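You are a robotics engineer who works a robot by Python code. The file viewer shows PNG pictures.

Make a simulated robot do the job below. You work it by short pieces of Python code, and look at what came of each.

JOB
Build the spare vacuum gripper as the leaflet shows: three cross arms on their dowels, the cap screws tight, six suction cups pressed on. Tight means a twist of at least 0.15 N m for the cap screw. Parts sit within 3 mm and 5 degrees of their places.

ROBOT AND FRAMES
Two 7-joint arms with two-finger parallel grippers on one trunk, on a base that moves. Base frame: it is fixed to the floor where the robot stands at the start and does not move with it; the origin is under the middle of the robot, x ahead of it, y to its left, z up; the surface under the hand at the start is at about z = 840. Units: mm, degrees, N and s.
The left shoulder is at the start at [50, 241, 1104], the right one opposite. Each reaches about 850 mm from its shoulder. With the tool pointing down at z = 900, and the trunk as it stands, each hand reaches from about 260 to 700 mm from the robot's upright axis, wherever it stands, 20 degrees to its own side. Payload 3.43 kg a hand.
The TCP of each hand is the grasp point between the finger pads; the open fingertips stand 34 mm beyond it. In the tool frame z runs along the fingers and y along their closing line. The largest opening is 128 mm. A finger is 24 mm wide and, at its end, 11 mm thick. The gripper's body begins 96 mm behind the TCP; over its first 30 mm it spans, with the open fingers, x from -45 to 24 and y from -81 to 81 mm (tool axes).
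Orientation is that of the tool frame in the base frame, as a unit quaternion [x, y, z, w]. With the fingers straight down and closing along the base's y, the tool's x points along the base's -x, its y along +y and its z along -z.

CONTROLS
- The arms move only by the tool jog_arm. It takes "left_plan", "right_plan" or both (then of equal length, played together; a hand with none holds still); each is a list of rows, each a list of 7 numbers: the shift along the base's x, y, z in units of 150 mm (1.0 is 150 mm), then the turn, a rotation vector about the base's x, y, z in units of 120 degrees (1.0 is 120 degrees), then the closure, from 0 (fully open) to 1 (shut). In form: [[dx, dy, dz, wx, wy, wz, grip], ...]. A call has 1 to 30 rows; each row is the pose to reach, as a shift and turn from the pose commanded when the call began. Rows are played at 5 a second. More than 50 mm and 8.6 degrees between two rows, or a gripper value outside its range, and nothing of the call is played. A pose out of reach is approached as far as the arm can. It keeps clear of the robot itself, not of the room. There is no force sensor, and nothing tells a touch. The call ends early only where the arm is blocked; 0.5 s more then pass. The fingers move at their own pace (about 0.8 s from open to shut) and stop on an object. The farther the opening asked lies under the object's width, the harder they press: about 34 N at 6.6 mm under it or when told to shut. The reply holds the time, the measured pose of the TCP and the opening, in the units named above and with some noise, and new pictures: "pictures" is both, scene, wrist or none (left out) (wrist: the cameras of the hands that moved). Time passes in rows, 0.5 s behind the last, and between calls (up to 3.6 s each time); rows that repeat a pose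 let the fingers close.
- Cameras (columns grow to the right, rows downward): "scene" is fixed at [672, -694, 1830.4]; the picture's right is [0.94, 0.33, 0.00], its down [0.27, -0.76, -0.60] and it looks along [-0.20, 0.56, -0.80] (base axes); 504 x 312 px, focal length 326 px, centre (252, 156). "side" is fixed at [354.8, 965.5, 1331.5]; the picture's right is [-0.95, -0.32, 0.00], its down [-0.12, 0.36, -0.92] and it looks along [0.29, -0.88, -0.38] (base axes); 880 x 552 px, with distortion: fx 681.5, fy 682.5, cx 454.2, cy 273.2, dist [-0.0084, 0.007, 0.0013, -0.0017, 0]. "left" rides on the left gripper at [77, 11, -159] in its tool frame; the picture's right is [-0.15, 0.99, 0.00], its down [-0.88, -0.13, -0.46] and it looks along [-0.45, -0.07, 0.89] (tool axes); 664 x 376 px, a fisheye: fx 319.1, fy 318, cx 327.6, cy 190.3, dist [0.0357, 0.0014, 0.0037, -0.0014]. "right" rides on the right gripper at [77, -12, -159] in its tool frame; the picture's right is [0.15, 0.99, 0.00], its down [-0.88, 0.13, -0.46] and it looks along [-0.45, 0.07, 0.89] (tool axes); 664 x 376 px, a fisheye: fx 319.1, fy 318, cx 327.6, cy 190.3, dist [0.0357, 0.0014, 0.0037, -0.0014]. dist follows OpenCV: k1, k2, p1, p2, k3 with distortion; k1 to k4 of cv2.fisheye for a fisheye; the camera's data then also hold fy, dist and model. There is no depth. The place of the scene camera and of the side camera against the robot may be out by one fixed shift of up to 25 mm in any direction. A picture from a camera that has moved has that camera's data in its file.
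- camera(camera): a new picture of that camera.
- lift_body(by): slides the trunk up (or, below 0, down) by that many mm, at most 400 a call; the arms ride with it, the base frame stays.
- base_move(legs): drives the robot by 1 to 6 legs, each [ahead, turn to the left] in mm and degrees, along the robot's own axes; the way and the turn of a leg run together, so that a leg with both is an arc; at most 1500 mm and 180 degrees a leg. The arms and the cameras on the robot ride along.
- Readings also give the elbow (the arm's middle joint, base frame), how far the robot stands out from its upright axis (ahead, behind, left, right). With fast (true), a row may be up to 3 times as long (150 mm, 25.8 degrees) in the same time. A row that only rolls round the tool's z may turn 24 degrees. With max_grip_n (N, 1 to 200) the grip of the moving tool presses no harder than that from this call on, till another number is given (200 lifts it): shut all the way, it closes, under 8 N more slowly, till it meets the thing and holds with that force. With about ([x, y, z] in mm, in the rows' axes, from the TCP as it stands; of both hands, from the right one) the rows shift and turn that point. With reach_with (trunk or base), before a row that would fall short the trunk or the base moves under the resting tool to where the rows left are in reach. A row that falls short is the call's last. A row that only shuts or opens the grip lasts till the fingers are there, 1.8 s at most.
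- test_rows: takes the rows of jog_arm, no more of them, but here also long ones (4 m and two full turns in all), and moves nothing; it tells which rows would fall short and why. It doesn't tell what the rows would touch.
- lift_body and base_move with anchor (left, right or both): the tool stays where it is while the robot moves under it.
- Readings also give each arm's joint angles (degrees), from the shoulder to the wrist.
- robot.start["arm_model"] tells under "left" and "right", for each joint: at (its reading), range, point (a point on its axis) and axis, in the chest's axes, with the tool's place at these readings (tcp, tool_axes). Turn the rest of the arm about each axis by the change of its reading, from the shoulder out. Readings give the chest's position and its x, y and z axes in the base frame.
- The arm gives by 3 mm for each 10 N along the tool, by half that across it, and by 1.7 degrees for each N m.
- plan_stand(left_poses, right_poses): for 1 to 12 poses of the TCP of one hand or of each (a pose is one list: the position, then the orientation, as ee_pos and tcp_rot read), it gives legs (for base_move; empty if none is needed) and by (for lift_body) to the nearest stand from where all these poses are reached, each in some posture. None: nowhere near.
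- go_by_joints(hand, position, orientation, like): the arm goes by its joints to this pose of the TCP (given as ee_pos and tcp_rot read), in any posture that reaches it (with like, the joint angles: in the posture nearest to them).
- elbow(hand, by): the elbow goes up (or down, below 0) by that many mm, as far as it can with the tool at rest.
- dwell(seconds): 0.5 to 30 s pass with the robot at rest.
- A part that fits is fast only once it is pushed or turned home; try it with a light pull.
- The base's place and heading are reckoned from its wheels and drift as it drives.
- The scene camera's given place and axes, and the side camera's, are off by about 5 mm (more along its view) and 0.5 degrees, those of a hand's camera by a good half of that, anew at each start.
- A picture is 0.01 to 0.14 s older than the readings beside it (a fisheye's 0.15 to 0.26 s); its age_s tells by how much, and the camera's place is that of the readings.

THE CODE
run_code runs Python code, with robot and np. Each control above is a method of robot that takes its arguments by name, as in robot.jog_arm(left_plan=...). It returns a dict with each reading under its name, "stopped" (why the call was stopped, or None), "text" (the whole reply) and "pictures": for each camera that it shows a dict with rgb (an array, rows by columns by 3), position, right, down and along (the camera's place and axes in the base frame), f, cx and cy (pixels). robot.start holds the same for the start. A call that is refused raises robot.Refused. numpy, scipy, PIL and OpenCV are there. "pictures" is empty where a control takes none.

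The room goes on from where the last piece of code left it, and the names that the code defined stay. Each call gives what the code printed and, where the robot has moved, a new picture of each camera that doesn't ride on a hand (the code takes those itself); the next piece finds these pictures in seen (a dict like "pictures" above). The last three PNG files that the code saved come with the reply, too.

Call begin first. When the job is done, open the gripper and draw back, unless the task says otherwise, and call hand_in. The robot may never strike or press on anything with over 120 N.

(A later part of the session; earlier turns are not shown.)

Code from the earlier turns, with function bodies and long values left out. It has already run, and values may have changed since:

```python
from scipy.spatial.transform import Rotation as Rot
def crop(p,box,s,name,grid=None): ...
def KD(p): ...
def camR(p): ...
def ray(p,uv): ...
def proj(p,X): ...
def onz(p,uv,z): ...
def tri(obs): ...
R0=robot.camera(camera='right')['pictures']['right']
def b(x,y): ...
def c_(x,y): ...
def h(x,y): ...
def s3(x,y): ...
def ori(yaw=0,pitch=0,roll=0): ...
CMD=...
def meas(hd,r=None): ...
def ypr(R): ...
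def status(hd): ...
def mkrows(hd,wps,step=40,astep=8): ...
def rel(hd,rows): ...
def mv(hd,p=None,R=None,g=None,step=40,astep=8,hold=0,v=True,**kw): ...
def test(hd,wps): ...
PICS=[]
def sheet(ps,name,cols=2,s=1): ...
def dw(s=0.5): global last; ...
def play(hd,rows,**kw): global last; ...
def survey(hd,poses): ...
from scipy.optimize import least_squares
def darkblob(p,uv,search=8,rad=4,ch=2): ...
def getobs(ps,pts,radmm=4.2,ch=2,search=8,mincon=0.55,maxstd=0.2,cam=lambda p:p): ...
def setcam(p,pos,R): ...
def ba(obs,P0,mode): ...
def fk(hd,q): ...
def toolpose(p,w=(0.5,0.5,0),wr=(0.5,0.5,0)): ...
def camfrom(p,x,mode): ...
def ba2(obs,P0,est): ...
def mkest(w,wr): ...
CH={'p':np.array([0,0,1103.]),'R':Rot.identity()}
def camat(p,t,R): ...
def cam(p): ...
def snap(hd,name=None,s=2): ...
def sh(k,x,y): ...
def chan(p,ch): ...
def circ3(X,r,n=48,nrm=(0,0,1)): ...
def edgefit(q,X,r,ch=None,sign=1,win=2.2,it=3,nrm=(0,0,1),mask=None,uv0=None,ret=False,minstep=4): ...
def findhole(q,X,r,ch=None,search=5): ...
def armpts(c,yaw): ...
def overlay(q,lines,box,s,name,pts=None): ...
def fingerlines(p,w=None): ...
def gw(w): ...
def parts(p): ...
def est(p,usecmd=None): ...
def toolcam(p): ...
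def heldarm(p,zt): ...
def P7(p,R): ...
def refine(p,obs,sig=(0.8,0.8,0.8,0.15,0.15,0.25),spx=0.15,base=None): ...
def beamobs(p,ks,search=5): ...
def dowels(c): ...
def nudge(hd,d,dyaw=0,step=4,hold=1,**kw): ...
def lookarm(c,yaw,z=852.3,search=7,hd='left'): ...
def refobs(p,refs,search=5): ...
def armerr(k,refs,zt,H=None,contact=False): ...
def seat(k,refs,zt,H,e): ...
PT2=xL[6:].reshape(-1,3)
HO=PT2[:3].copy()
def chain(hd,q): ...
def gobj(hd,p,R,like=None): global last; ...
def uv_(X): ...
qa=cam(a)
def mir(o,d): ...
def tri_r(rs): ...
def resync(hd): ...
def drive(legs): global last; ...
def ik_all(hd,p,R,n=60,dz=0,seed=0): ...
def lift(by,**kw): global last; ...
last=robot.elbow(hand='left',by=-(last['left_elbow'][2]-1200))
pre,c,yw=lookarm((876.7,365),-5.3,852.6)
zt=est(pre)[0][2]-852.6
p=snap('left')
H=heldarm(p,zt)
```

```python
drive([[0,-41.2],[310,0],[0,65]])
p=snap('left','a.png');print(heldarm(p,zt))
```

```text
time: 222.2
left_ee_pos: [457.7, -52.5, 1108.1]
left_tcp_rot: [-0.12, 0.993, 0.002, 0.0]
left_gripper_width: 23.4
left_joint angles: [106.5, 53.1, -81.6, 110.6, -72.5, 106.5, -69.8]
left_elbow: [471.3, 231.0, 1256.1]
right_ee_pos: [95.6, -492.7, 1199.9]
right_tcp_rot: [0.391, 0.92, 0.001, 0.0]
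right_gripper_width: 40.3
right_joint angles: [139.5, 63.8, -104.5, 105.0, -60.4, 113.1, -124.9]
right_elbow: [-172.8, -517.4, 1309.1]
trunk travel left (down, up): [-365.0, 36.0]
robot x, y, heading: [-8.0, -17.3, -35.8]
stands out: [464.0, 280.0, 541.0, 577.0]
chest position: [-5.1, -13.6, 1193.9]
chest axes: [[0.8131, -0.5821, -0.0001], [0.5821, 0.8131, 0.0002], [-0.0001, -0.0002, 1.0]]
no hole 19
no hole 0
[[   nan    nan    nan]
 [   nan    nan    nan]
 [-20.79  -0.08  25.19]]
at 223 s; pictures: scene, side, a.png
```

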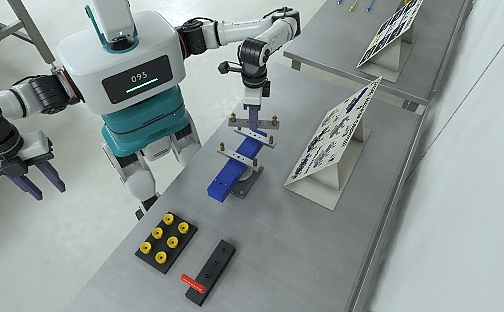

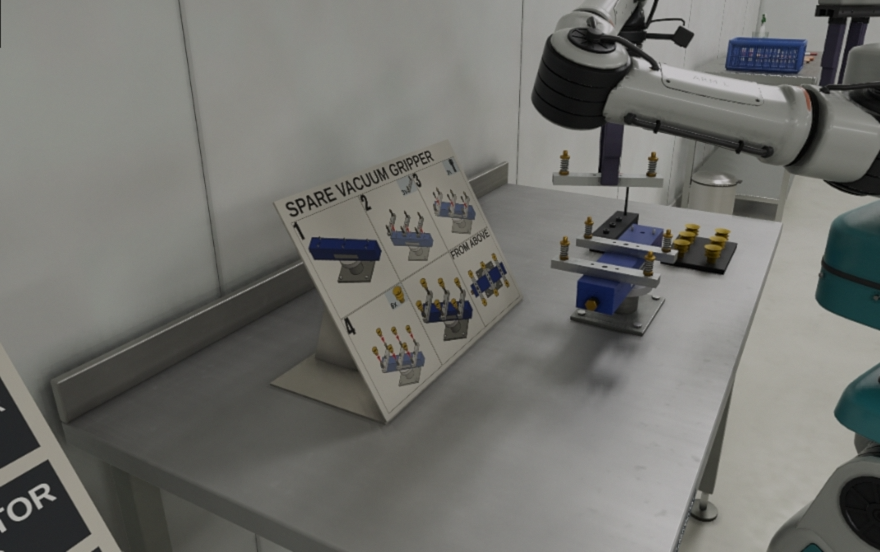

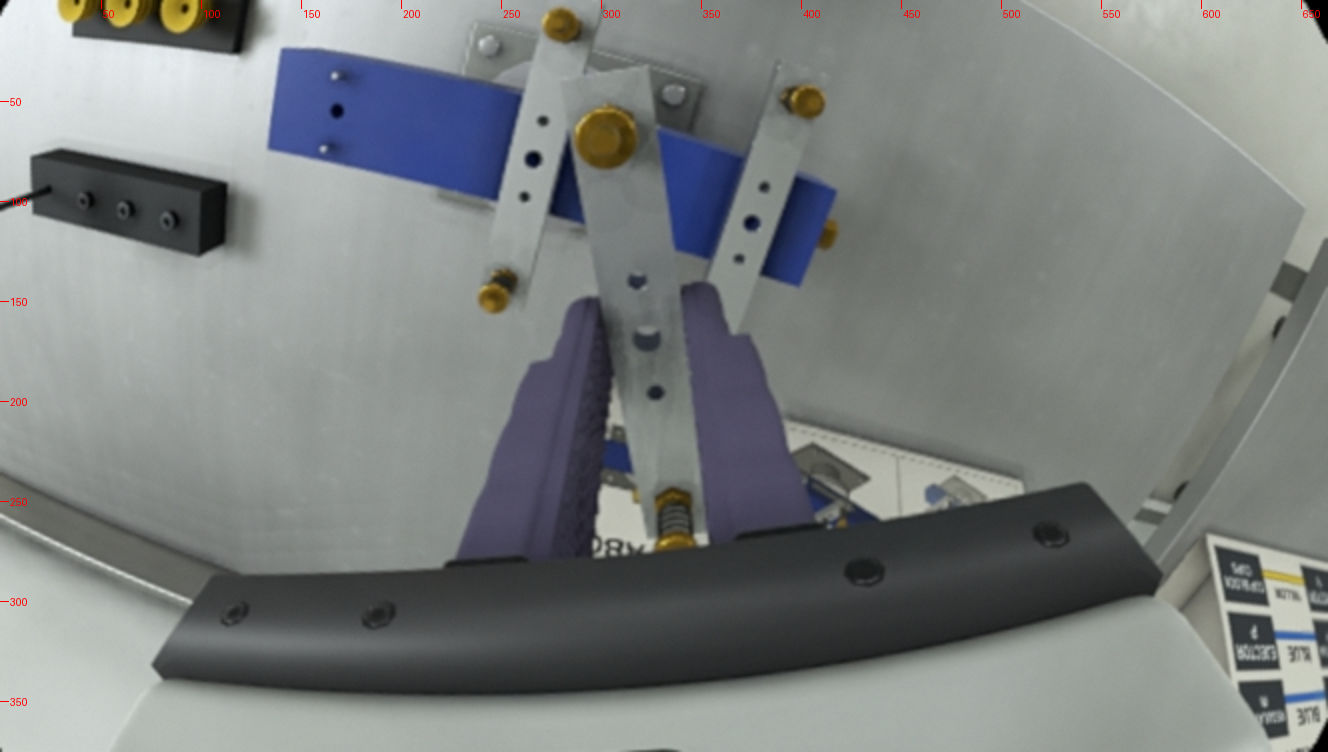

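```python
M0={'HO':HO.copy(),'AL':PT2[9:12].copy(),'AM':PT2[12:15].copy()}
for k_ in('AL','AM'): M0[k_][:,2]=958.7
YB0=np.degrees(np.arctan2(-(HO[0]-HO[2])[0],(HO[0]-HO[2])[1]));print(YB0)
TW=np.zeros(4)   # dx,dy,dz,dyaw about the middle hole
C0=HO[1].copy()
def W(X,T=None):
    T=TW if T is None else T
    return Rot.from_euler('z',T[3],degrees=True).apply(np.array(X,float)-C0)+C0+T[:3]
def fitT(obs,T0):
    def f(T): return np.concatenate([proj(q,W(X,T))[0]-uv for q,X,uv in obs]+[[T[2]/3]])
    s=least_squares(f,T0,loss='soft_l1',f_scale=0.5); print('T',s.x,'rms',f(s.x).std(),len(obs)); return s.x
q=cam(p)
TW=fitT([(q,M0['HO'][2],(168,55)),(q,M0['AM'][1],(266,79)),(q,M0['AL'][1],(375,111))],TW)
FE0=[(M0['HO'][2],3.8,2)]+[(X,r,0) for X,r in zip(M0['AM'],(2.7,4.2,2.7))]+[(X,r,0) for X,r in zip(M0['AL'],(2.7,4.2,2.7))]
def locobs(ps,FE,search=4):
    o=[]
    for p in ps:
        q=cam(p)
        for X,r,ch in FE:
            e=findhole(q,W(X),r,ch,search)
            if e: o.append((q,X,e[0]))
    return o
YB=YB0+TW[3];HO=W(M0['HO']);print(HO,YB)
ps=[p]
for pos in [HO[1]+[-10,-55,130],HO[2]+[-8,-45,85],HO[2]+[-8,-42,56]]:
    assert mv('left',pos,ori(YB),step=25,hold=1);dw(0.6);ps.append(snap('left'))
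TW=fitT(locobs(ps,FE0),TW);YB=YB0+TW[3];HO=W(M0['HO']);print(HO,YB)
overlay(cam(ps[-1]),[],(220,20,664,300),3,'a.png',W([f[0] for f in FE0]))
```

```text
-10.424556207767237
T [-5.41 -3.11 -0.55 -0.44] rms 0.09279838531028405 3
[[ 445.27   -2.85  944.47]
 [ 424.5  -110.9   944.26]
 [ 403.71 -219.41  943.83]] -10.864988369958507
left t 225.3 pos [ 415.3 -164.  1074.1] ypr [-10.78   0.1    0.12] err [ 0.8   1.9  -0.16] [ 0.1  -0.12  0.08] w 23.4 q [100.9, 32.6, -82.3, 102.1, -78.0, 101.5, -83.7] stop None
left t 227.5 pos [ 395.9 -261.4 1031.4] ypr [-10.78   0.1    0.12] err [0.19 3.01 2.57] [ 0.1  -0.12  0.08] w 23.4 q [98.2, 15.0, -87.0, 84.9, -82.6, 96.0, -84.7] stop None
left t 228.8 pos [ 395.7 -260.4  999.7] ypr [-10.67  -0.01   0.11] err [-0.01  1.01 -0.13] [ 0.11 -0.01  0.2 ] w 23.4 q [95.4, 16.0, -88.7, 86.6, -85.0, 93.3, -84.2] stop None
T [-5.68 -2.57 -0.04 -0.59] rms 0.2541810195641507 28
[[ 445.29   -2.37  944.99]
 [ 424.23 -110.36  944.78]
 [ 403.15 -218.81  944.35]] -11.018072632082996
at 229 s; pictures: scene, side, a.png
```

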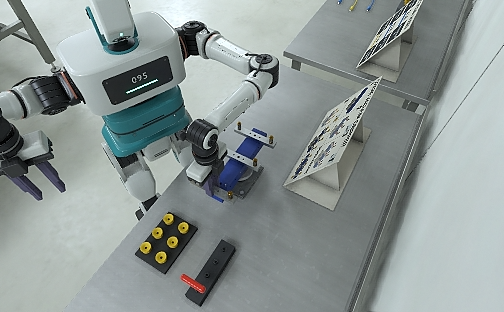

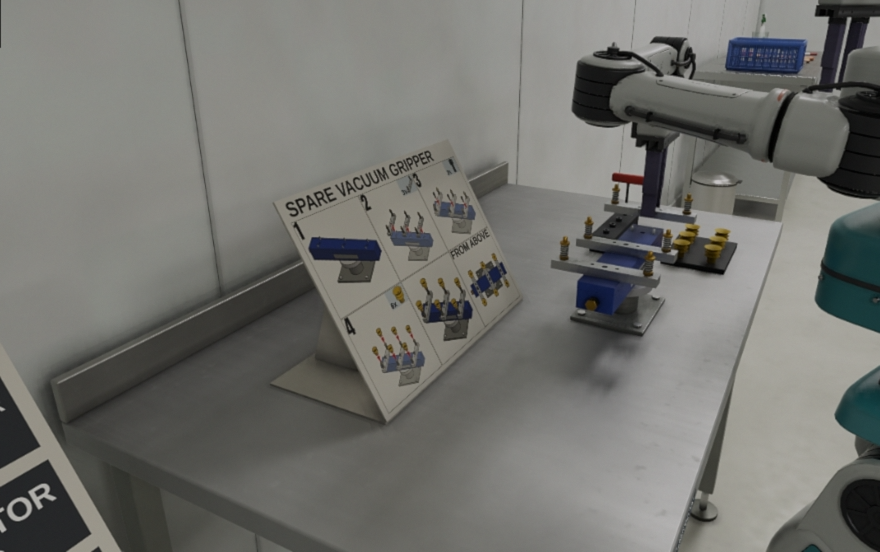

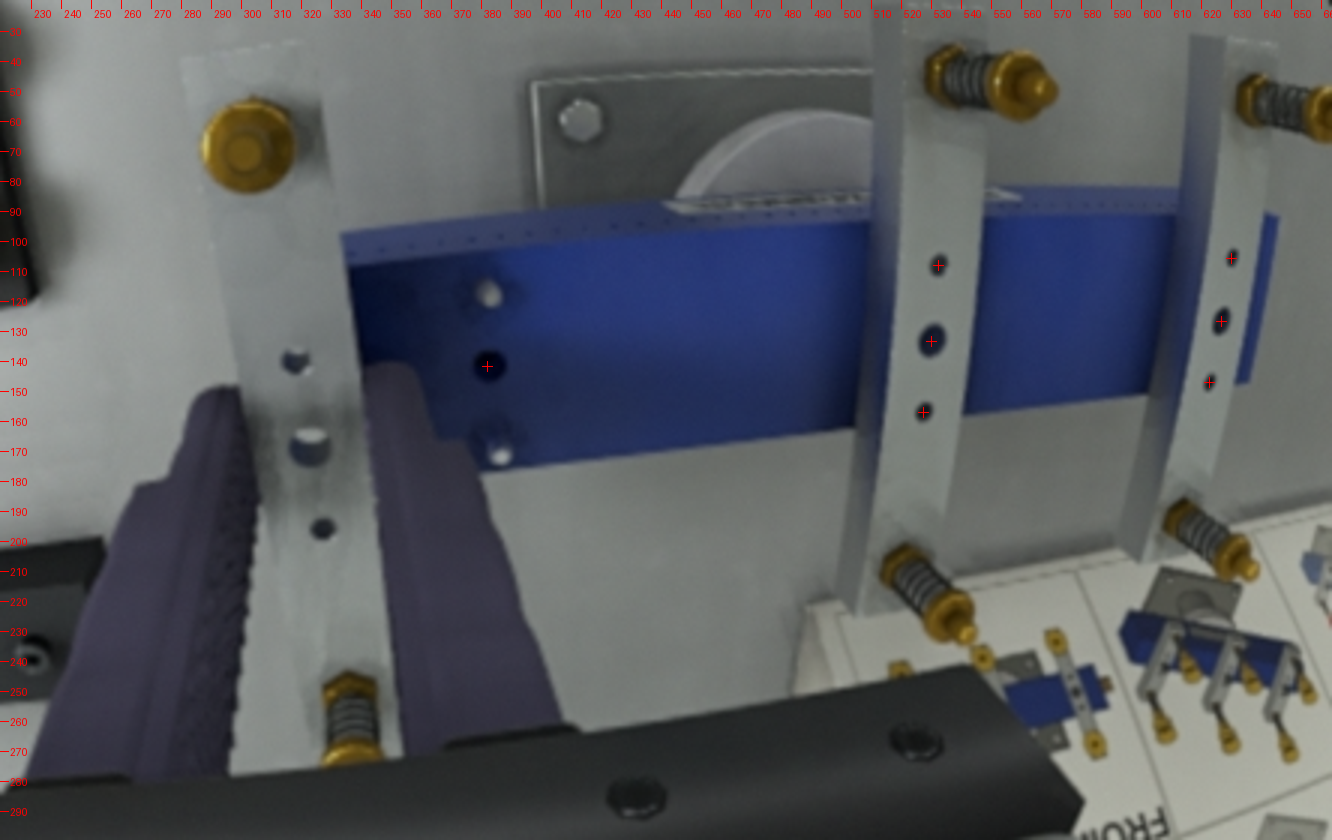

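```python
M0['HO'][2]=[409.9,-216.05,944.8]
FE0[0]=(M0['HO'][2],3.8,2)
TW=fitT(locobs(ps,FE0),TW);YB=YB0+TW[3];HO=W(M0['HO'])
REFS=[(W(X),r,ch) for X,r,ch in FE0]
t,R=refine(ps[-1],refobs(ps[-1],REFS))
tgt=HO[2]-ori(YB).apply(H.mean(0)+[0,0,12])+[0,0,15]
mv('left',tgt,ori(YB),step=15,hold=1);dw(0.6)
p,q,e,ey=armerr(2,REFS[1:],zt,H)
nudge('left',[-e[0]*.8,-e[1]*.8,-(e[2]-12.5)],-ey)
p,q,e,ey=armerr(2,REFS[1:],zt,H)
```

```text
T [-5.72 -2.64  0.06 -0.59] rms 0.21956398471963773 28
  refine [ 0.08 -0.17 -0.05  0.01 -0.01  0.  ] res px [ 0.   -0.12 -0.01  0.08 -0.02  0.05  0.02  0.11 -0.07 -0.08  0.04 -0.    0.03 -0.04]
left t 230.7 pos [ 401.4 -216.2  996.9] ypr [-11.25   0.22   0.14] err [-0.09  1.92 -0.15] [ 0.09 -0.24 -0.23] w 23.4 q [95.0, 24.3, -88.5, 96.9, -85.2, 93.1, -82.9] stop None
  refine [ 0.   -0.1   0.03  0.   -0.04 -0.01] res px [-0.07 -0.04  0.03  0.02  0.05  0.01  0.    0.02 -0.03  0.    0.02  0.01]
  held [ 17.66  -0.12  -1.59  -0.04 -20.73  -0.12] err [-0.27  1.3  15.15] yaw err -0.05 tool ypr [-11.18   0.21   0.12]
  refine [-0.05  0.33 -0.08 -0.02  0.03  0.01] res px [ 0.03  0.02 -0.    0.03 -0.01 -0.05  0.01 -0.05  0.02  0.01 -0.05  0.04]
  held [ 17.67  -0.13  -1.58  -0.09 -20.74  -0.09] err [-0.04  0.21 12.72] yaw err -0.09 tool ypr [-11.21   0.21   0.05]
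at 232 s; pictures: scene, side
```

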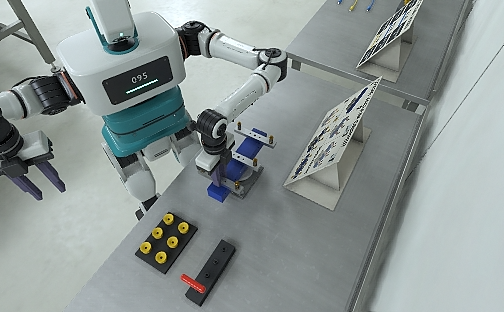

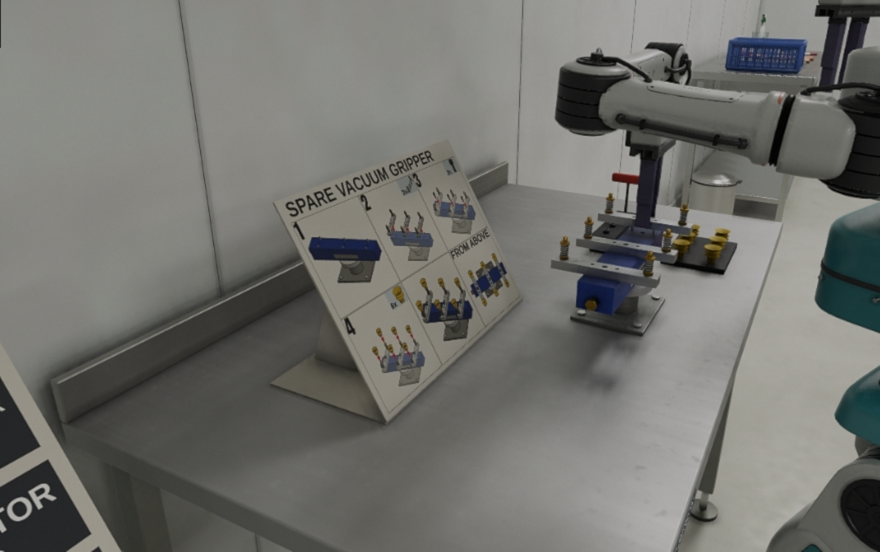

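```python
p,q,e=seat(2,REFS[1:],zt,H,e)
nudge('left',[0,0,-3],step=2);p,q,e,ey=armerr(2,REFS[1:],zt,H,True);status('left')
overlay(q,[],(220,20,560,300),3.5,'a.png',HO)
```

```text
refine [ 0.02  0.45  0.01 -0.    0.05  0.02] res px [ 0.11  0.03 -0.03  0.03 -0.08 -0.05  0.   -0.02 -0.02 -0.01  0.02  0.  ]
  held [ 17.68  -0.15  -1.58  -0.08 -20.74  -0.09] err [ 0.04  0.31 12.73] yaw err -0.08 tool ypr [-11.21   0.19   0.06]
  refine [ 0.24 -0.25 -0.31 -0.06  0.01  0.03] res px [ 0.02  0.04 -0.01  0.02  0.01 -0.04  0.   -0.07 -0.03  0.03  0.01  0.03]
  held [ 17.68  -0.15  -1.6   -0.06 -20.73  -0.08] err [ 0.16 -0.97  9.51] yaw err -0.04 tool ypr [-11.17   0.25   0.07]
left t 234.6 pos [ 401.8 -219.5  992.3] ypr [-11.25   0.22   0.14] err [ 0.09 -0.06  2.2 ] [ 0.09 -0.24 -0.29] w 23.4 q [94.5, 23.9, -88.9, 96.4, -85.8, 92.6, -83.0] stop None
  refine [ 0.4  -0.26 -0.1  -0.01  0.02  0.01] res px [ 0.03  0.06  0.   -0.03 -0.05 -0.01  0.01 -0.01 -0.06  0.03  0.06 -0.05]
  held [ 17.63  -0.17  -1.61  -0.06 -20.68  -0.07] err [ 0.48 -0.82  0.45] yaw err -0.03 tool ypr [-11.16   0.22   0.1 ]
left t 236.4 pos [ 403.1 -219.   982.7] ypr [-11.25   0.22   0.14] err [1.39 0.44 1.11] [ 0.09 -0.24 -0.29] w 23.4 q [93.6, 24.0, -89.4, 96.6, -86.7, 91.8, -82.9] stop None
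  refine [ 0.18  0.02  0.03 -0.04  0.01  0.02] res px [ 0.01  0.02  0.03 -0.01 -0.02  0.02  0.05 -0.08 -0.07  0.06 -0.    0.01]
  held [ 17.61  -0.2   -1.59  -0.05 -20.62  -0.04] err [ 0.41 -0.85  0.31] yaw err -0.06 tool ypr [-11.19  -0.04  -0.02]
left t 237.8 pos [ 403.3 -219.   982.5] ypr [-11.14   0.01  -0.11] err [1.59 0.44 5.91] [-0.11  0.01 -0.17] w 23.4 q [93.4, 24.0, -89.3, 96.3, -86.6, 91.8, -83.3] stop None
  refine [-0.13  0.1  -0.27 -0.07  0.04  0.04] res px [ 0.01  0.02  0.01 -0.03  0.    0.02  0.05 -0.06 -0.04  0.02 -0.04  0.01]
  held [ 17.57  -0.16  -1.61  -0.03 -20.67  -0.1 ] err [ 0.43 -0.89  0.38] yaw err -0.03 tool ypr [-11.16   0.04  -0.06]
left t 239.0 pos [ 403.3 -219.   982.5] ypr [-11.14   0.13  -0.1 ] err [1.59 0.44 8.91] [-0.13 -0.1  -0.17] w 23.4 q [93.4, 24.0, -89.3, 96.3, -86.7, 91.8, -83.3] stop None
at 239 s; pictures: scene, side, a.png
```

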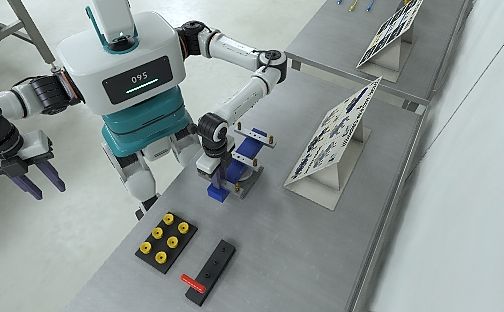

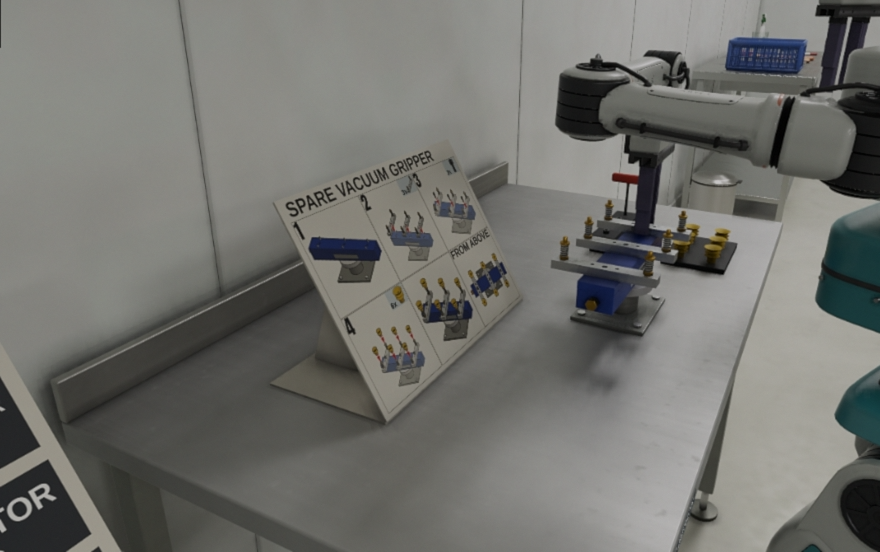

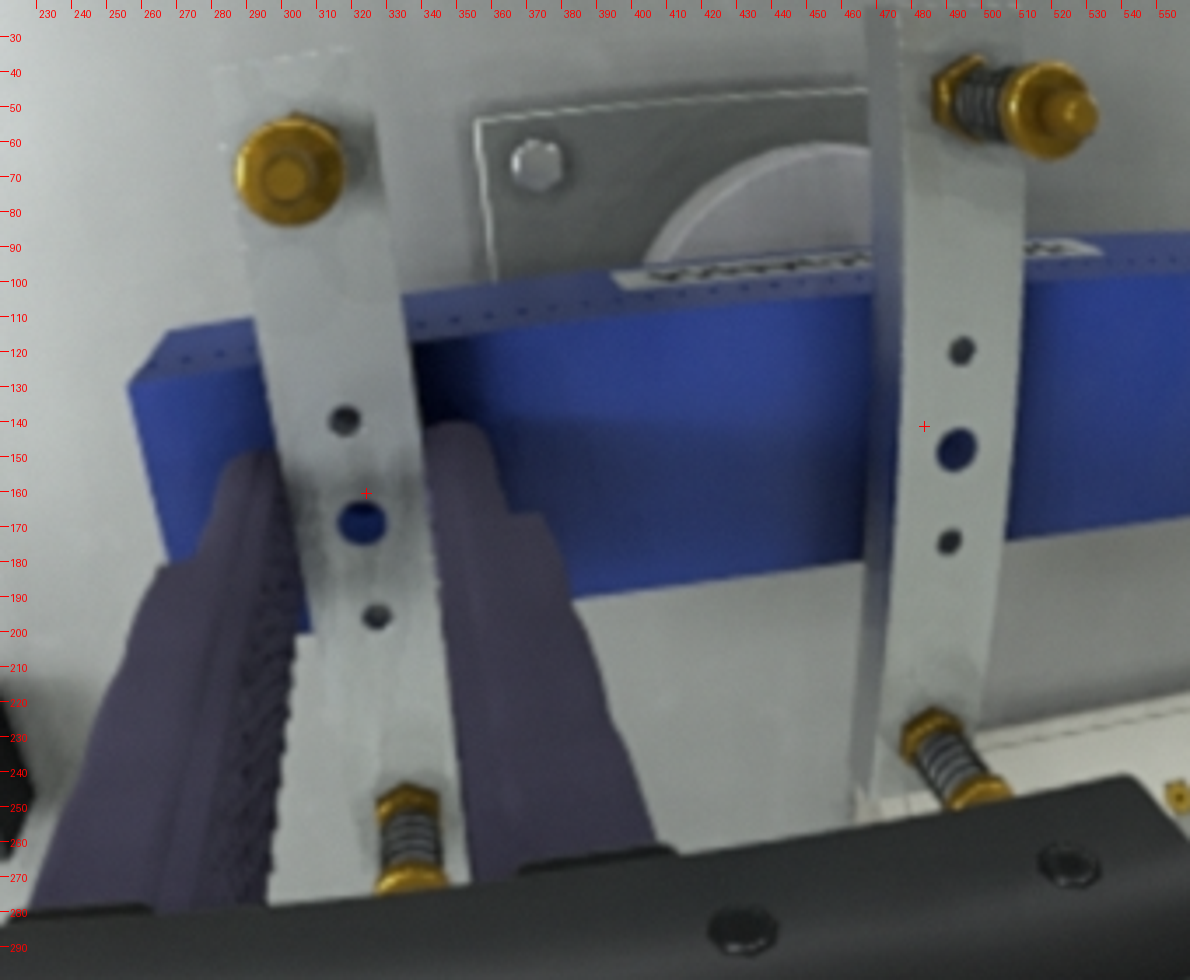

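```python
nudge('left',[0,0,8],step=4)
mv('left',g=gw(60),hold=3)
mv('left',CMD['left'][0]+[0,0,75],step=20,hold=1);dw(0.5)
pa=snap('left')
mv('left',(450,-60,1110),ori(0),v=False)
mv('left',(470,40,1110),ori(0))
drive([[0,35]])
mv('right',(400,-260,1100),ori(YB),g=gw(70),hold=1);dw(0.6)
p=snap('right','a.png')
```

```text
left t 241.6 pos [ 401.6 -219.8  981.2] ypr [-11.14   0.34   0.03] err [-0.11 -0.36 -0.39] [-0.03 -0.34 -0.17] w 60.0 q [93.4, 24.0, -89.4, 96.6, -86.8, 91.8, -82.8] stop None
left t 243.0 pos [ 401.9 -218.2 1057. ] ypr [-11.02   0.34   0.03] err [0.19 1.24 0.41] [-0.03 -0.34 -0.06] w 60.0 q [99.7, 23.2, -84.9, 94.2, -80.5, 98.3, -83.6] stop None
left t 246.1 pos [ 469.8   37.8 1111.6] ypr [-0.11  0.   -0.23] err [-0.2 -2.2  1.6] [-0.23 -0.   -0.11] w 60.0 q [108.6, 70.4, -81.0, 118.1, -71.2, 109.7, -92.8] stop None
time: 248.3
left_ee_pos: [349.5, 304.0, 1110.9]
left_tcp_rot: [-0.307, 0.952, -0.001, 0.0]
left_gripper_width: 60.0
left_joint angles: [108.5, 70.5, -81.0, 118.3, -71.1, 109.8, -92.7]
left_elbow: [159.7, 514.5, 1238.7]
right_ee_pos: [356.1, -344.8, 1198.8]
right_tcp_rot: [0.091, 0.996, 0.001, 0.0]
right_gripper_width: 40.3
right_joint angles: [139.2, 64.1, -104.6, 105.6, -60.6, 112.7, -124.8]
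right_elbow: [151.4, -525.8, 1310.3]
trunk travel left (down, up): [-368.0, 33.0]
robot x, y, heading: [-3.1, -12.6, 0.1]
stands out: [411.0, 280.0, 591.0, 578.0]
chest position: [-5.0, -13.6, 1197.2]
chest axes: [[1.0, 0.0001, 0.0], [-0.0001, 1.0, 0.0002], [0.0, -0.0002, 1.0]]
right t 250.3 pos [ 401.  -260.7 1101. ] ypr [-11.02  -0.21  -0.25] err [ 1.  -0.7  1. ] [-0.21  0.25 -0.01] w 70.4 q [126.3, 53.1, -108.7, 110.1, -66.4, 93.5, -114.9] stop None
at 251 s; pictures: scene, side, a.png
```

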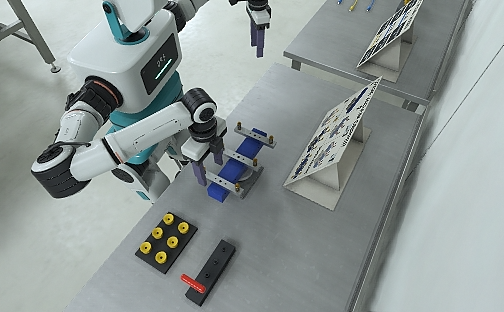

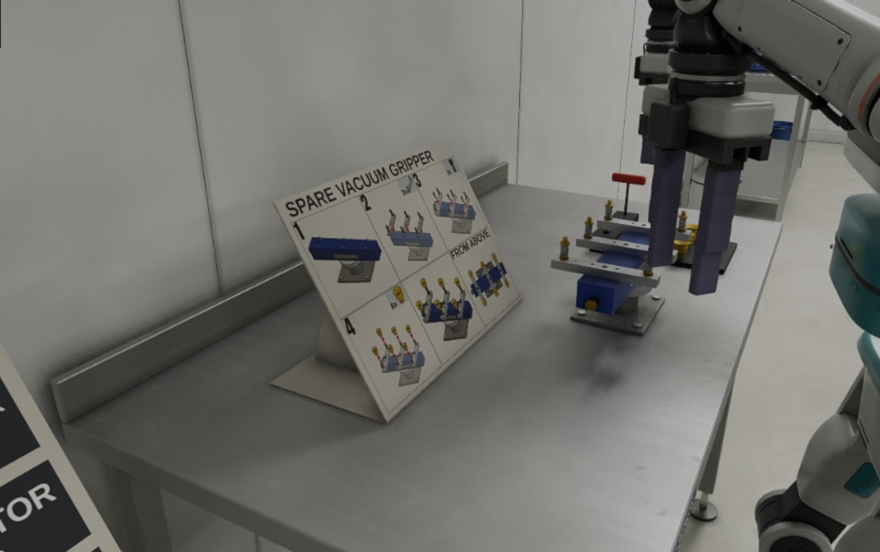

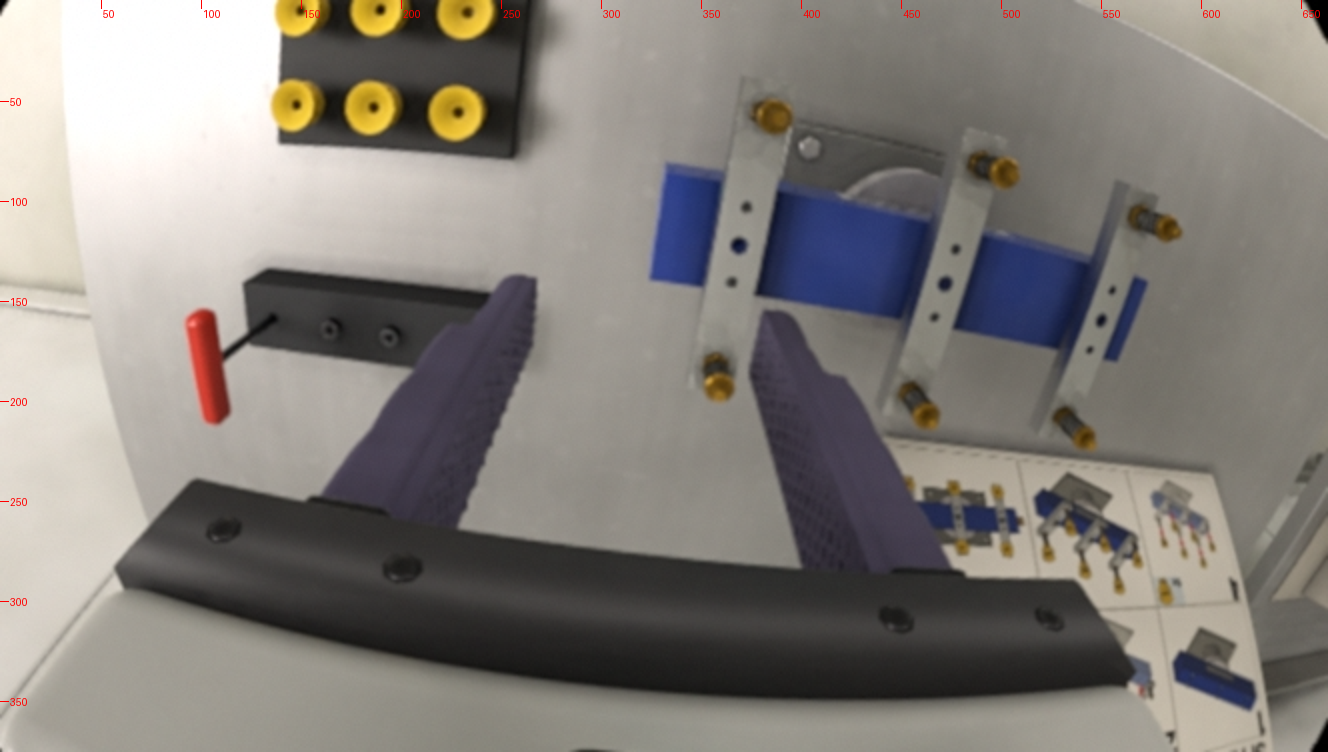

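```python
M0['AR']=armpts(np.array([409.95,-216.2,958.7]),YB0)
q=cam(p)
TW=fitT([(q,M0['AR'][1],h(739,245)),(q,M0['AM'][1],h(945,284)),(q,M0['AL'][1],h(1101,320))],TW);YB=YB0+TW[3]
psR2=[p]+survey('right',[((415,-170,1055),ori(YB)),((470,-160,1055),ori(YB)),((440,-60,1055),ori(YB)),((415,-170,1055),ori(-100)),((410,-150,1055),ori(-160))])
mv('right',(420,-260,1055),ori(-100),v=False)
psS2=survey('right',[((478,-380,985),ori(-100)),((478,-392,935),ori(-100)),((470,-410,935),ori(-100)),((490,-380,985),ori(-50)),((500,-390,985),ori(YB)),((540,-420,1030),ori(YB)),((465,-520,1040),ori(YB)),((530,-530,1035),ori(YB))])
sheet(psS2,'a.png',2,1.2)
```

```text
T [-5.8  -1.41  1.   -0.51] rms 0.22557785129645036 3
right t 252.6 pos [ 414.8 -170.2 1054.2] ypr [-10.91  -0.1   -0.13] err [-0.2 -0.2 -0.8] [-0.1   0.13  0.02] w 70.4 q [119.4, 38.4, -108.7, 108.0, -68.1, 83.8, -104.4] stop None
     103 [  75.37  -12.62 -159.1 ] [  75.51  -12.71 -159.74] [-27.    -0.04  81.52]
right t 254.1 pos [ 469.1 -159.7 1055.5] ypr [-10.91  -0.1   -0.13] err [-0.9  0.3  0.5] [-0.1   0.13  0.02] w 70.4 q [116.4, 31.8, -109.0, 94.2, -68.0, 84.6, -111.5] stop None
     104 [  76.37  -12.21 -160.3 ] [  75.72  -12.65 -159.64] [-27.03  -0.06  81.55]
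right t 256.1 pos [ 440.4  -61.2 1055.8] ypr [-10.91  -0.1   -0.13] err [ 0.4 -1.2  0.8] [-0.1   0.13  0.02] w 70.4 q [115.9, 18.2, -106.0, 92.8, -65.5, 82.3, -99.7] stop None
     105 [  76.22  -12.99 -160.4 ] [  77.13  -12.2  -159.44] [-27.01  -0.04  81.57]
right t 259.6 pos [ 415.6 -169.  1055.5] ypr [-99.66  -0.25   0.06] err [0.6 1.  0.5] [ 0.24 -0.1   0.34] w 70.4 q [129.9, 34.6, -121.9, 108.2, -60.8, 74.9, -19.7] stop None
     106 [  74.98   -9.57 -159.2 ] [  74.64   -9.37 -158.39] [-26.86   0.1   81.41]
right t 262.2 pos [ 410.6 -149.7 1054.4] ypr [-159.85   -0.11    0.02] err [ 0.6  0.3 -0.6] [ 0.02 -0.11  0.15] w 70.4 q [134.4, 28.7, -127.1, 108.2, -55.5, 69.8, 40.2] stop None
     107 [  77.07   -9.41 -159.1 ] [  76.74   -9.08 -159.55] [-27.03  -0.06  81.5 ]
right t 266.3 pos [ 481.7 -381.   985.2] ypr [-99.82   0.24   0.1 ] err [ 3.7 -1.   0.2] [-0.25 -0.06  0.18] w 70.4 q [117.0, 57.1, -123.6, 91.4, -75.8, 79.5, -51.3] stop None
     108 [  76.63   -5.39 -158.7 ] [  76.35   -8.68 -158.83] [-27.15   0.06  81.55]
right t 267.9 pos [ 479.5 -392.1  933.5] ypr [-99.82   0.24   0.1 ] err [ 1.5 -0.1 -1.5] [-0.25 -0.06  0.18] w 70.4 q [111.2, 58.4, -124.7, 91.1, -79.0, 73.7, -52.3] stop None
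     109 [  75.48   -9.04 -157.9 ] [  74.69  -10.01 -159.73] [-27.21  -0.07  81.48]
right t 269.3 pos [ 471.  -410.7  934.8] ypr [-99.82   0.24   0.1 ] err [ 1.  -0.7 -0.2] [-0.25 -0.06  0.18] w 70.4 q [111.9, 61.2, -124.8, 91.5, -79.8, 74.6, -54.4] stop None
     110 [  75.96   -8.01 -161.8 ] [  75.84   -8.59 -162.33] [-27.09  -0.01  81.48]
right t 272.0 pos [ 489.8 -379.6  984.6] ypr [-49.95   0.01   0.26] err [-0.2  0.4 -0.4] [ 0.16 -0.2   0.05] w 70.4 q [114.7, 56.6, -120.4, 89.5, -76.5, 80.8, -101.7] stop None
     111 [  75.7  -11.8 -159. ] [  75.25  -11.13 -159.46] [-27.28   0.17  81.69]
right t 274.1 pos [ 499.5 -391.9  984.8] ypr [-10.78   0.08   0.35] err [-0.5 -1.9 -0.2] [ 0.33 -0.15  0.15] w 70.4 q [111.3, 56.5, -116.2, 85.5, -77.5, 82.7, -143.6] stop None
     112 [  75.44  -13.86 -160.7 ] [  75.11  -10.71 -161.08] [-27.29   0.3   81.5 ]
right t 275.7 pos [ 541.9 -419.8 1030.2] ypr [-10.91   0.1    0.13] err [1.9 0.2 0.2] [ 0.1  -0.13  0.02] w 70.4 q [112.8, 49.8, -115.8, 68.3, -73.6, 88.0, -154.1] stop None
     113 [  75.2  -13.  -158.6] [  76.75  -13.18 -158.57] [-27.16   0.05  81.48]
right t 277.7 pos [ 466.7 -520.3 1042.3] ypr [-10.91  -0.01   0.11] err [ 1.7 -0.3  2.3] [ 0.11 -0.01  0.02] w 70.4 q [119.3, 67.9, -115.7, 76.4, -80.0, 94.1, -162.7] stop None
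     114 [  74.15  -14.22 -160.9 ] [  75.91  -13.9  -158.61] [-27.24   0.02  81.53]
right t 279.3 pos [ 531.7 -531.  1036.6] ypr [-10.91   0.1    0.13] err [ 1.7 -1.   1.6] [ 0.1  -0.13  0.02] w 70.4 q [111.9, 53.8, -116.5, 53.3, -74.7, 90.9, -172.5] stop None
     115 [  75.26  -13.21 -159.2 ] [  76.84  -12.18 -157.77] [-27.18   0.04  81.45]
at 279 s; pictures: scene, side, a.png
```

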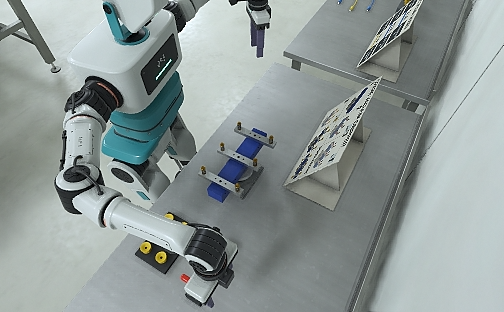

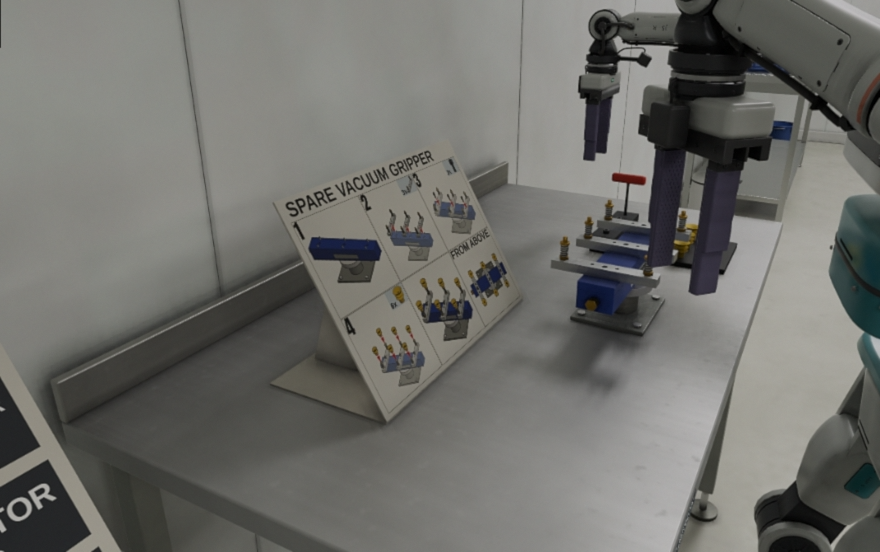

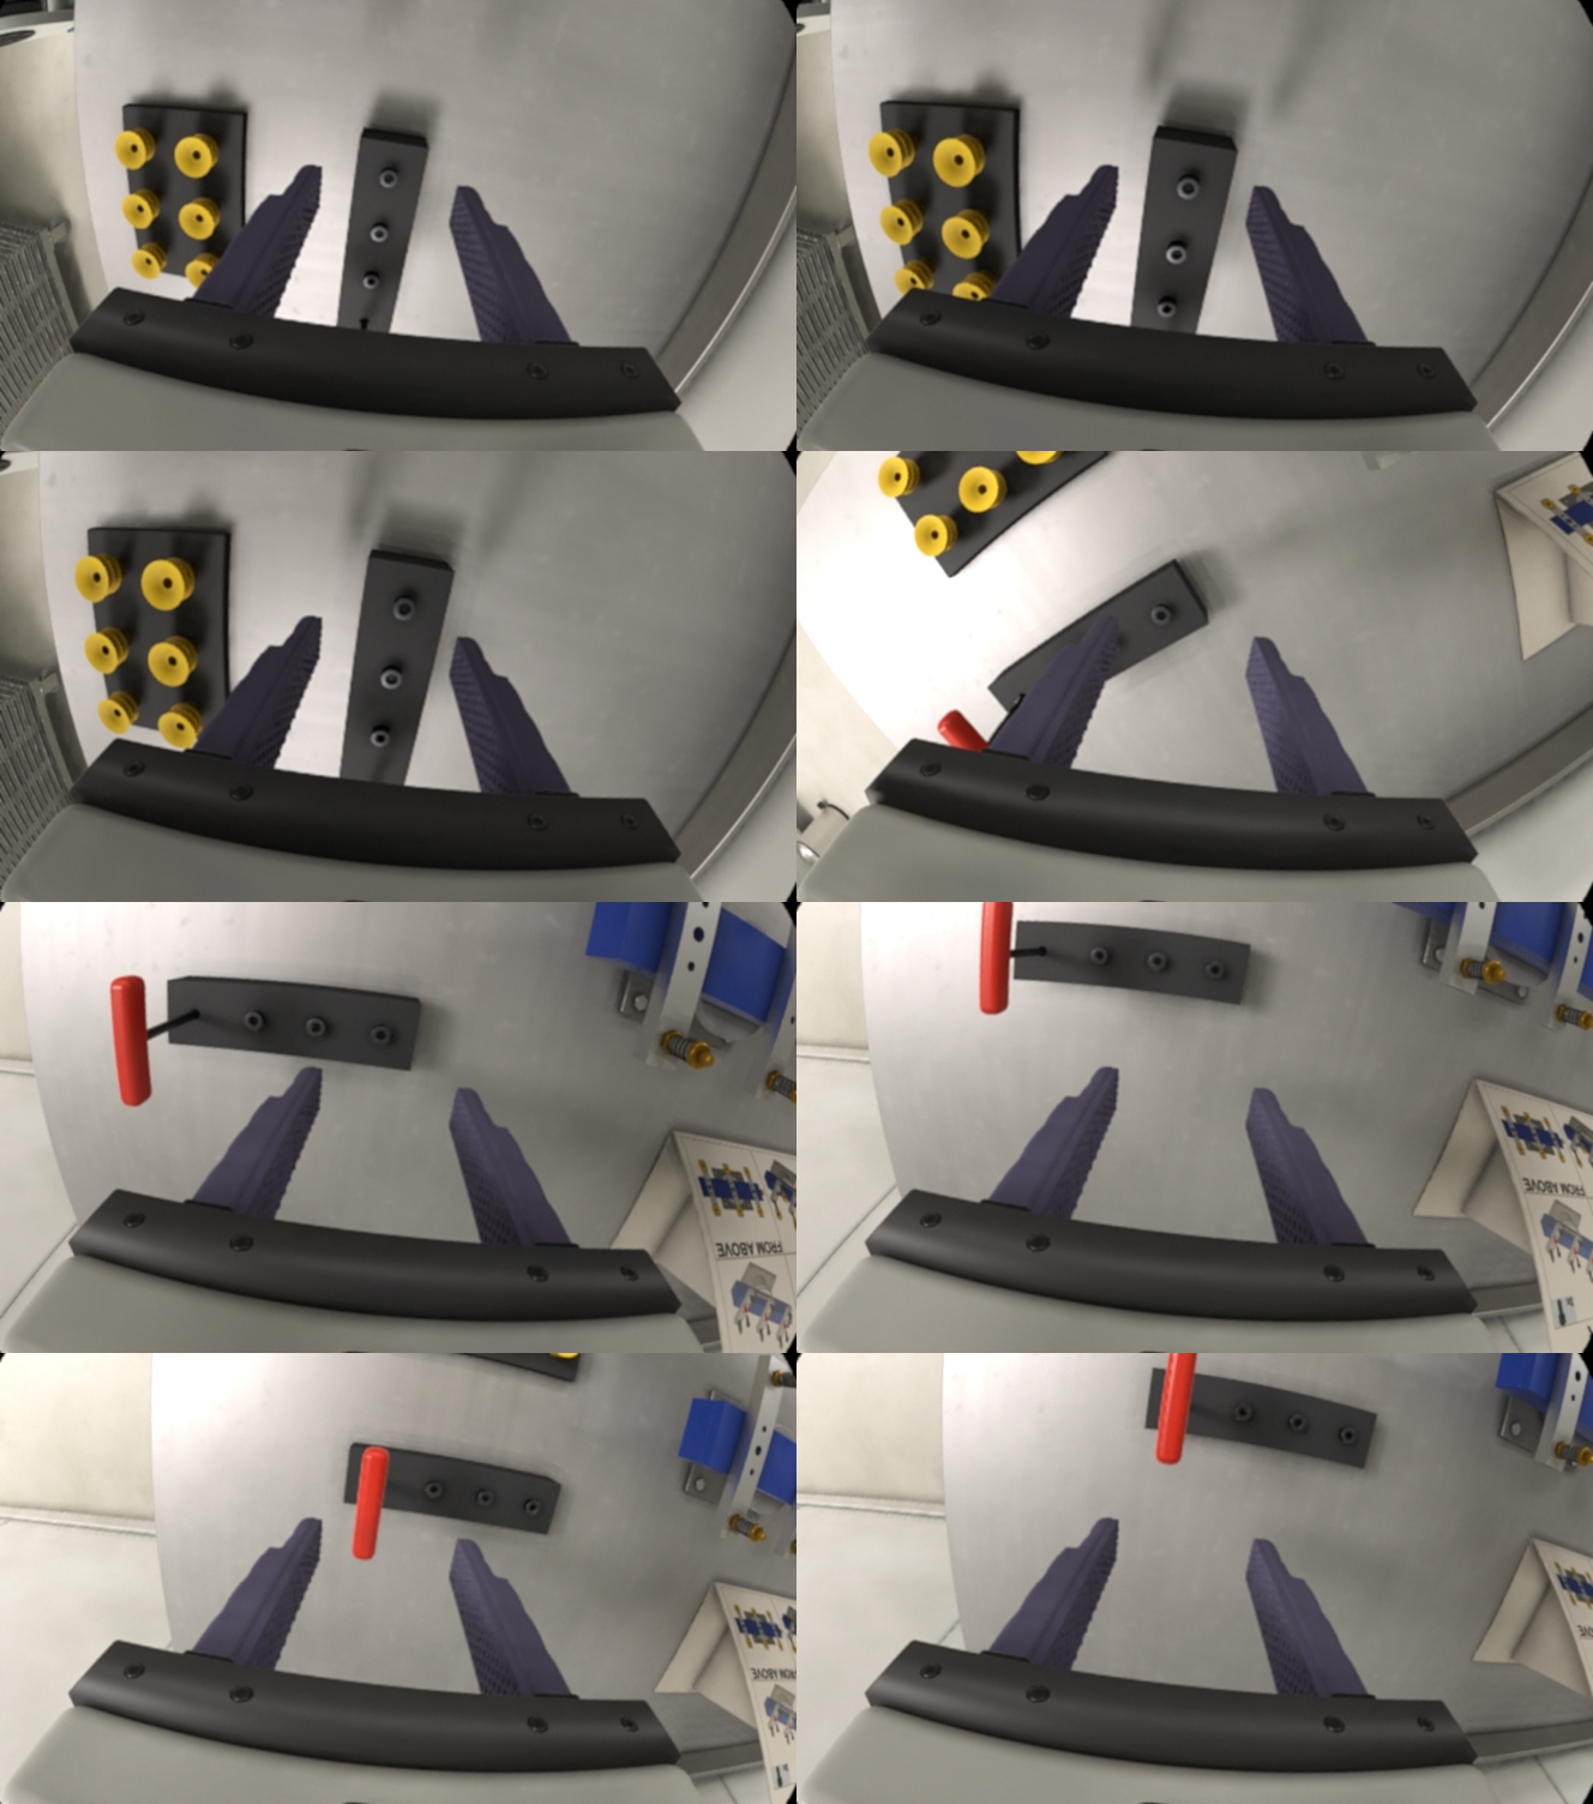

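```python
allp=psR2+psS2
chm=np.mean([p_['chest'] for p_ in allp],0); print('chest',chm,CH['p'], np.mean([p_['chax'][0] for p_ in allp],0)*1000)
CH['p'][:2]=chm[:2]; CH['R']=Rot.from_euler('z',np.mean([p_['chax'][0,1] for p_ in allp]))
for p_ in allp: p_['CH']=dict(CH)
D=np.array([parts(p_)[0][:3]-p_['cmd'][0] for p_ in allp]); print(D.mean(0),D.std(0))
OFF=D.mean((0,1)); CMD['right'][0]=CMD['right'][0]+OFF
for p_ in allp: p_['cmd']=(p_['cmd'][0]+OFF,p_['cmd'][1])
P9=W(np.vstack([M0['AL'],M0['AM'],M0['AR']]));R9=[2.7,4.2,2.7]*3
obs=[]
for p_ in psR2:
    q=cam(p_)
    for k in range(9):
        e=findhole(q,P9[k],R9[k],0,4)
        if e: obs.append((p_,k,e[0],e[1]))
for k in range(9):
    o=[(cam(a_),c_) for a_,k_,c_,_ in obs if k_==k]; X,r=tri(o); print(k,len(o),X,X-P9[k],np.std(r))
def g_(k,x,y): return ((x/1.2)-(k%2)*664-.1,(y/1.2)-(k//2)*376-.1)
S=[[(0,389,179),(1,1188,188),(2,404,608),(3,1161,614),(4,380,1035),(5,1215,969),(6,532,1506),(7,1348,1435)],
   [(0,379,233),(1,1176,254),(2,392,678),(4,316,1027),(5,1157,961),(6,485,1498),(7,1298,1422)],
   [(0,371,281),(1,1167,309),(2,380,738),(4,254,1021),(5,1099,955),(6,434,1489),(7,1243,1411)]]
SC=[]
for s_ in S:
    X,r=tri([(cam(psS2[k]),g_(k,x_,y_)) for k,x_,y_ in s_]);print(X,np.std(r));SC.append(X)
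print('key hole',tri([(cam(psS2[k]),g_(k,x_,y_)) for k,x_,y_ in [(0,365,324),(3,1020,698),(4,195,1014),(5,1042,951)]]))
print('key far end',tri([(cam(psS2[k]),g_(k,x_,y_)) for k,x_,y_ in [(4,135,1098),(5,994,1007),(6,364,1553),(7,1168,1457)]]))
print('key near end',tri([(cam(psS2[k]),g_(k,x_,y_)) for k,x_,y_ in [(3,948,719),(4,127,983),(6,376,1454)]]))
print('holder corners',tri([(cam(psS2[k]),g_(k,x_,y_)) for k,x_,y_ in [(3,1208,623),(4,411,1070),(5,1241,1004),(6,549,1534),(7,1365,1468)]]),tri([(cam(psS2[k]),g_(k,x_,y_)) for k,x_,y_ in [(4,168,1042),(5,1014,978),(6,344,1503),(7,1146,1427)]]))
crop(psS2[1],(290,130,360,275),9,'a.png',10)
crop(psS2[7],(280,0,500,110),6,'b.png',10)
```

```text
chest [  -4.75  -13.39 1197.06] [  -5.   -13.3 1197.2] [1000.     0.6    0. ]
[[ 1.53 -1.28  0.48]
 [ 0.89 -0.34  0.26]
 [ 0.31 -0.3   0.8 ]] [[1.89 0.58 1.05]
 [1.15 0.75 0.97]
 [1.3  0.35 0.87]]
0 5 [427.37   1.95 960.36] [ 0.52 -0.44  0.66] 0.22825424421026652
1 5 [446.03  -1.51 960.43] [ 0.47 -0.37  0.72] 0.23151673805580456
2 3 [464.97  -4.57 959.8 ] [ 0.72 -0.    0.1 ] 0.22669117514559076
3 6 [ 406.09 -105.5   960.18] [ 0.87 -0.14  0.48] 0.20344259359556172
4 6 [ 424.73 -109.12  960.23] [ 0.79 -0.16  0.53] 0.21778557242286636
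5 4 [ 443.31 -112.77  959.88] [ 0.71 -0.19  0.18] 0.15
6 4 [ 385.36 -214.36  959.52] [ 0.83 -0.54 -0.18] 0.282842712474619
7 5 [ 404.05 -217.93  959.66] [ 0.86 -0.5  -0.04] 0.18681541692269404
8 4 [ 422.63 -221.59  959.45] [ 0.78 -0.55 -0.26] 0.21794494717703367
[ 480.99 -395.44  883.17] 0.5465445430154802
[ 472.55 -439.2   884.23] 0.6092819460610321
[ 464.09 -483.35  884.65] 0.5891883036371793
key hole (array([ 454.8 , -530.57,  882.53]), [array([-1.3, -0.7]), array([1.3, 0.7]), array([-1.5,  0.4]), array([ 0.1, -0.2])])
key far end (array([ 487.59, -538.13,  960.99]), [array([-0.2, -0.7]), array([-0. ,  0.3]), array([-0.5,  0.1]), array([0.7, 0.3])])
key near end (array([ 422.2 , -526.2 ,  958.41]), [array([0. , 0.4]), array([ 0.4, -0.6]), array([-0.1,  0.2])])
holder corners (array([ 508.92, -374.86,  879.  ]), [array([-0. , -0.7]), array([-0.5, -0.3]), array([ 0.3, -0.5]), array([-0.4,  1. ]), array([0.2, 0.1])]) (array([ 473.55, -559.95,  878.84]), [array([-0.1,  0. ]), array([0.1, 0. ]), array([-0. , -0.2]), array([0.1, 0.1])])
at 279 s; pictures: a.png, b.png
```

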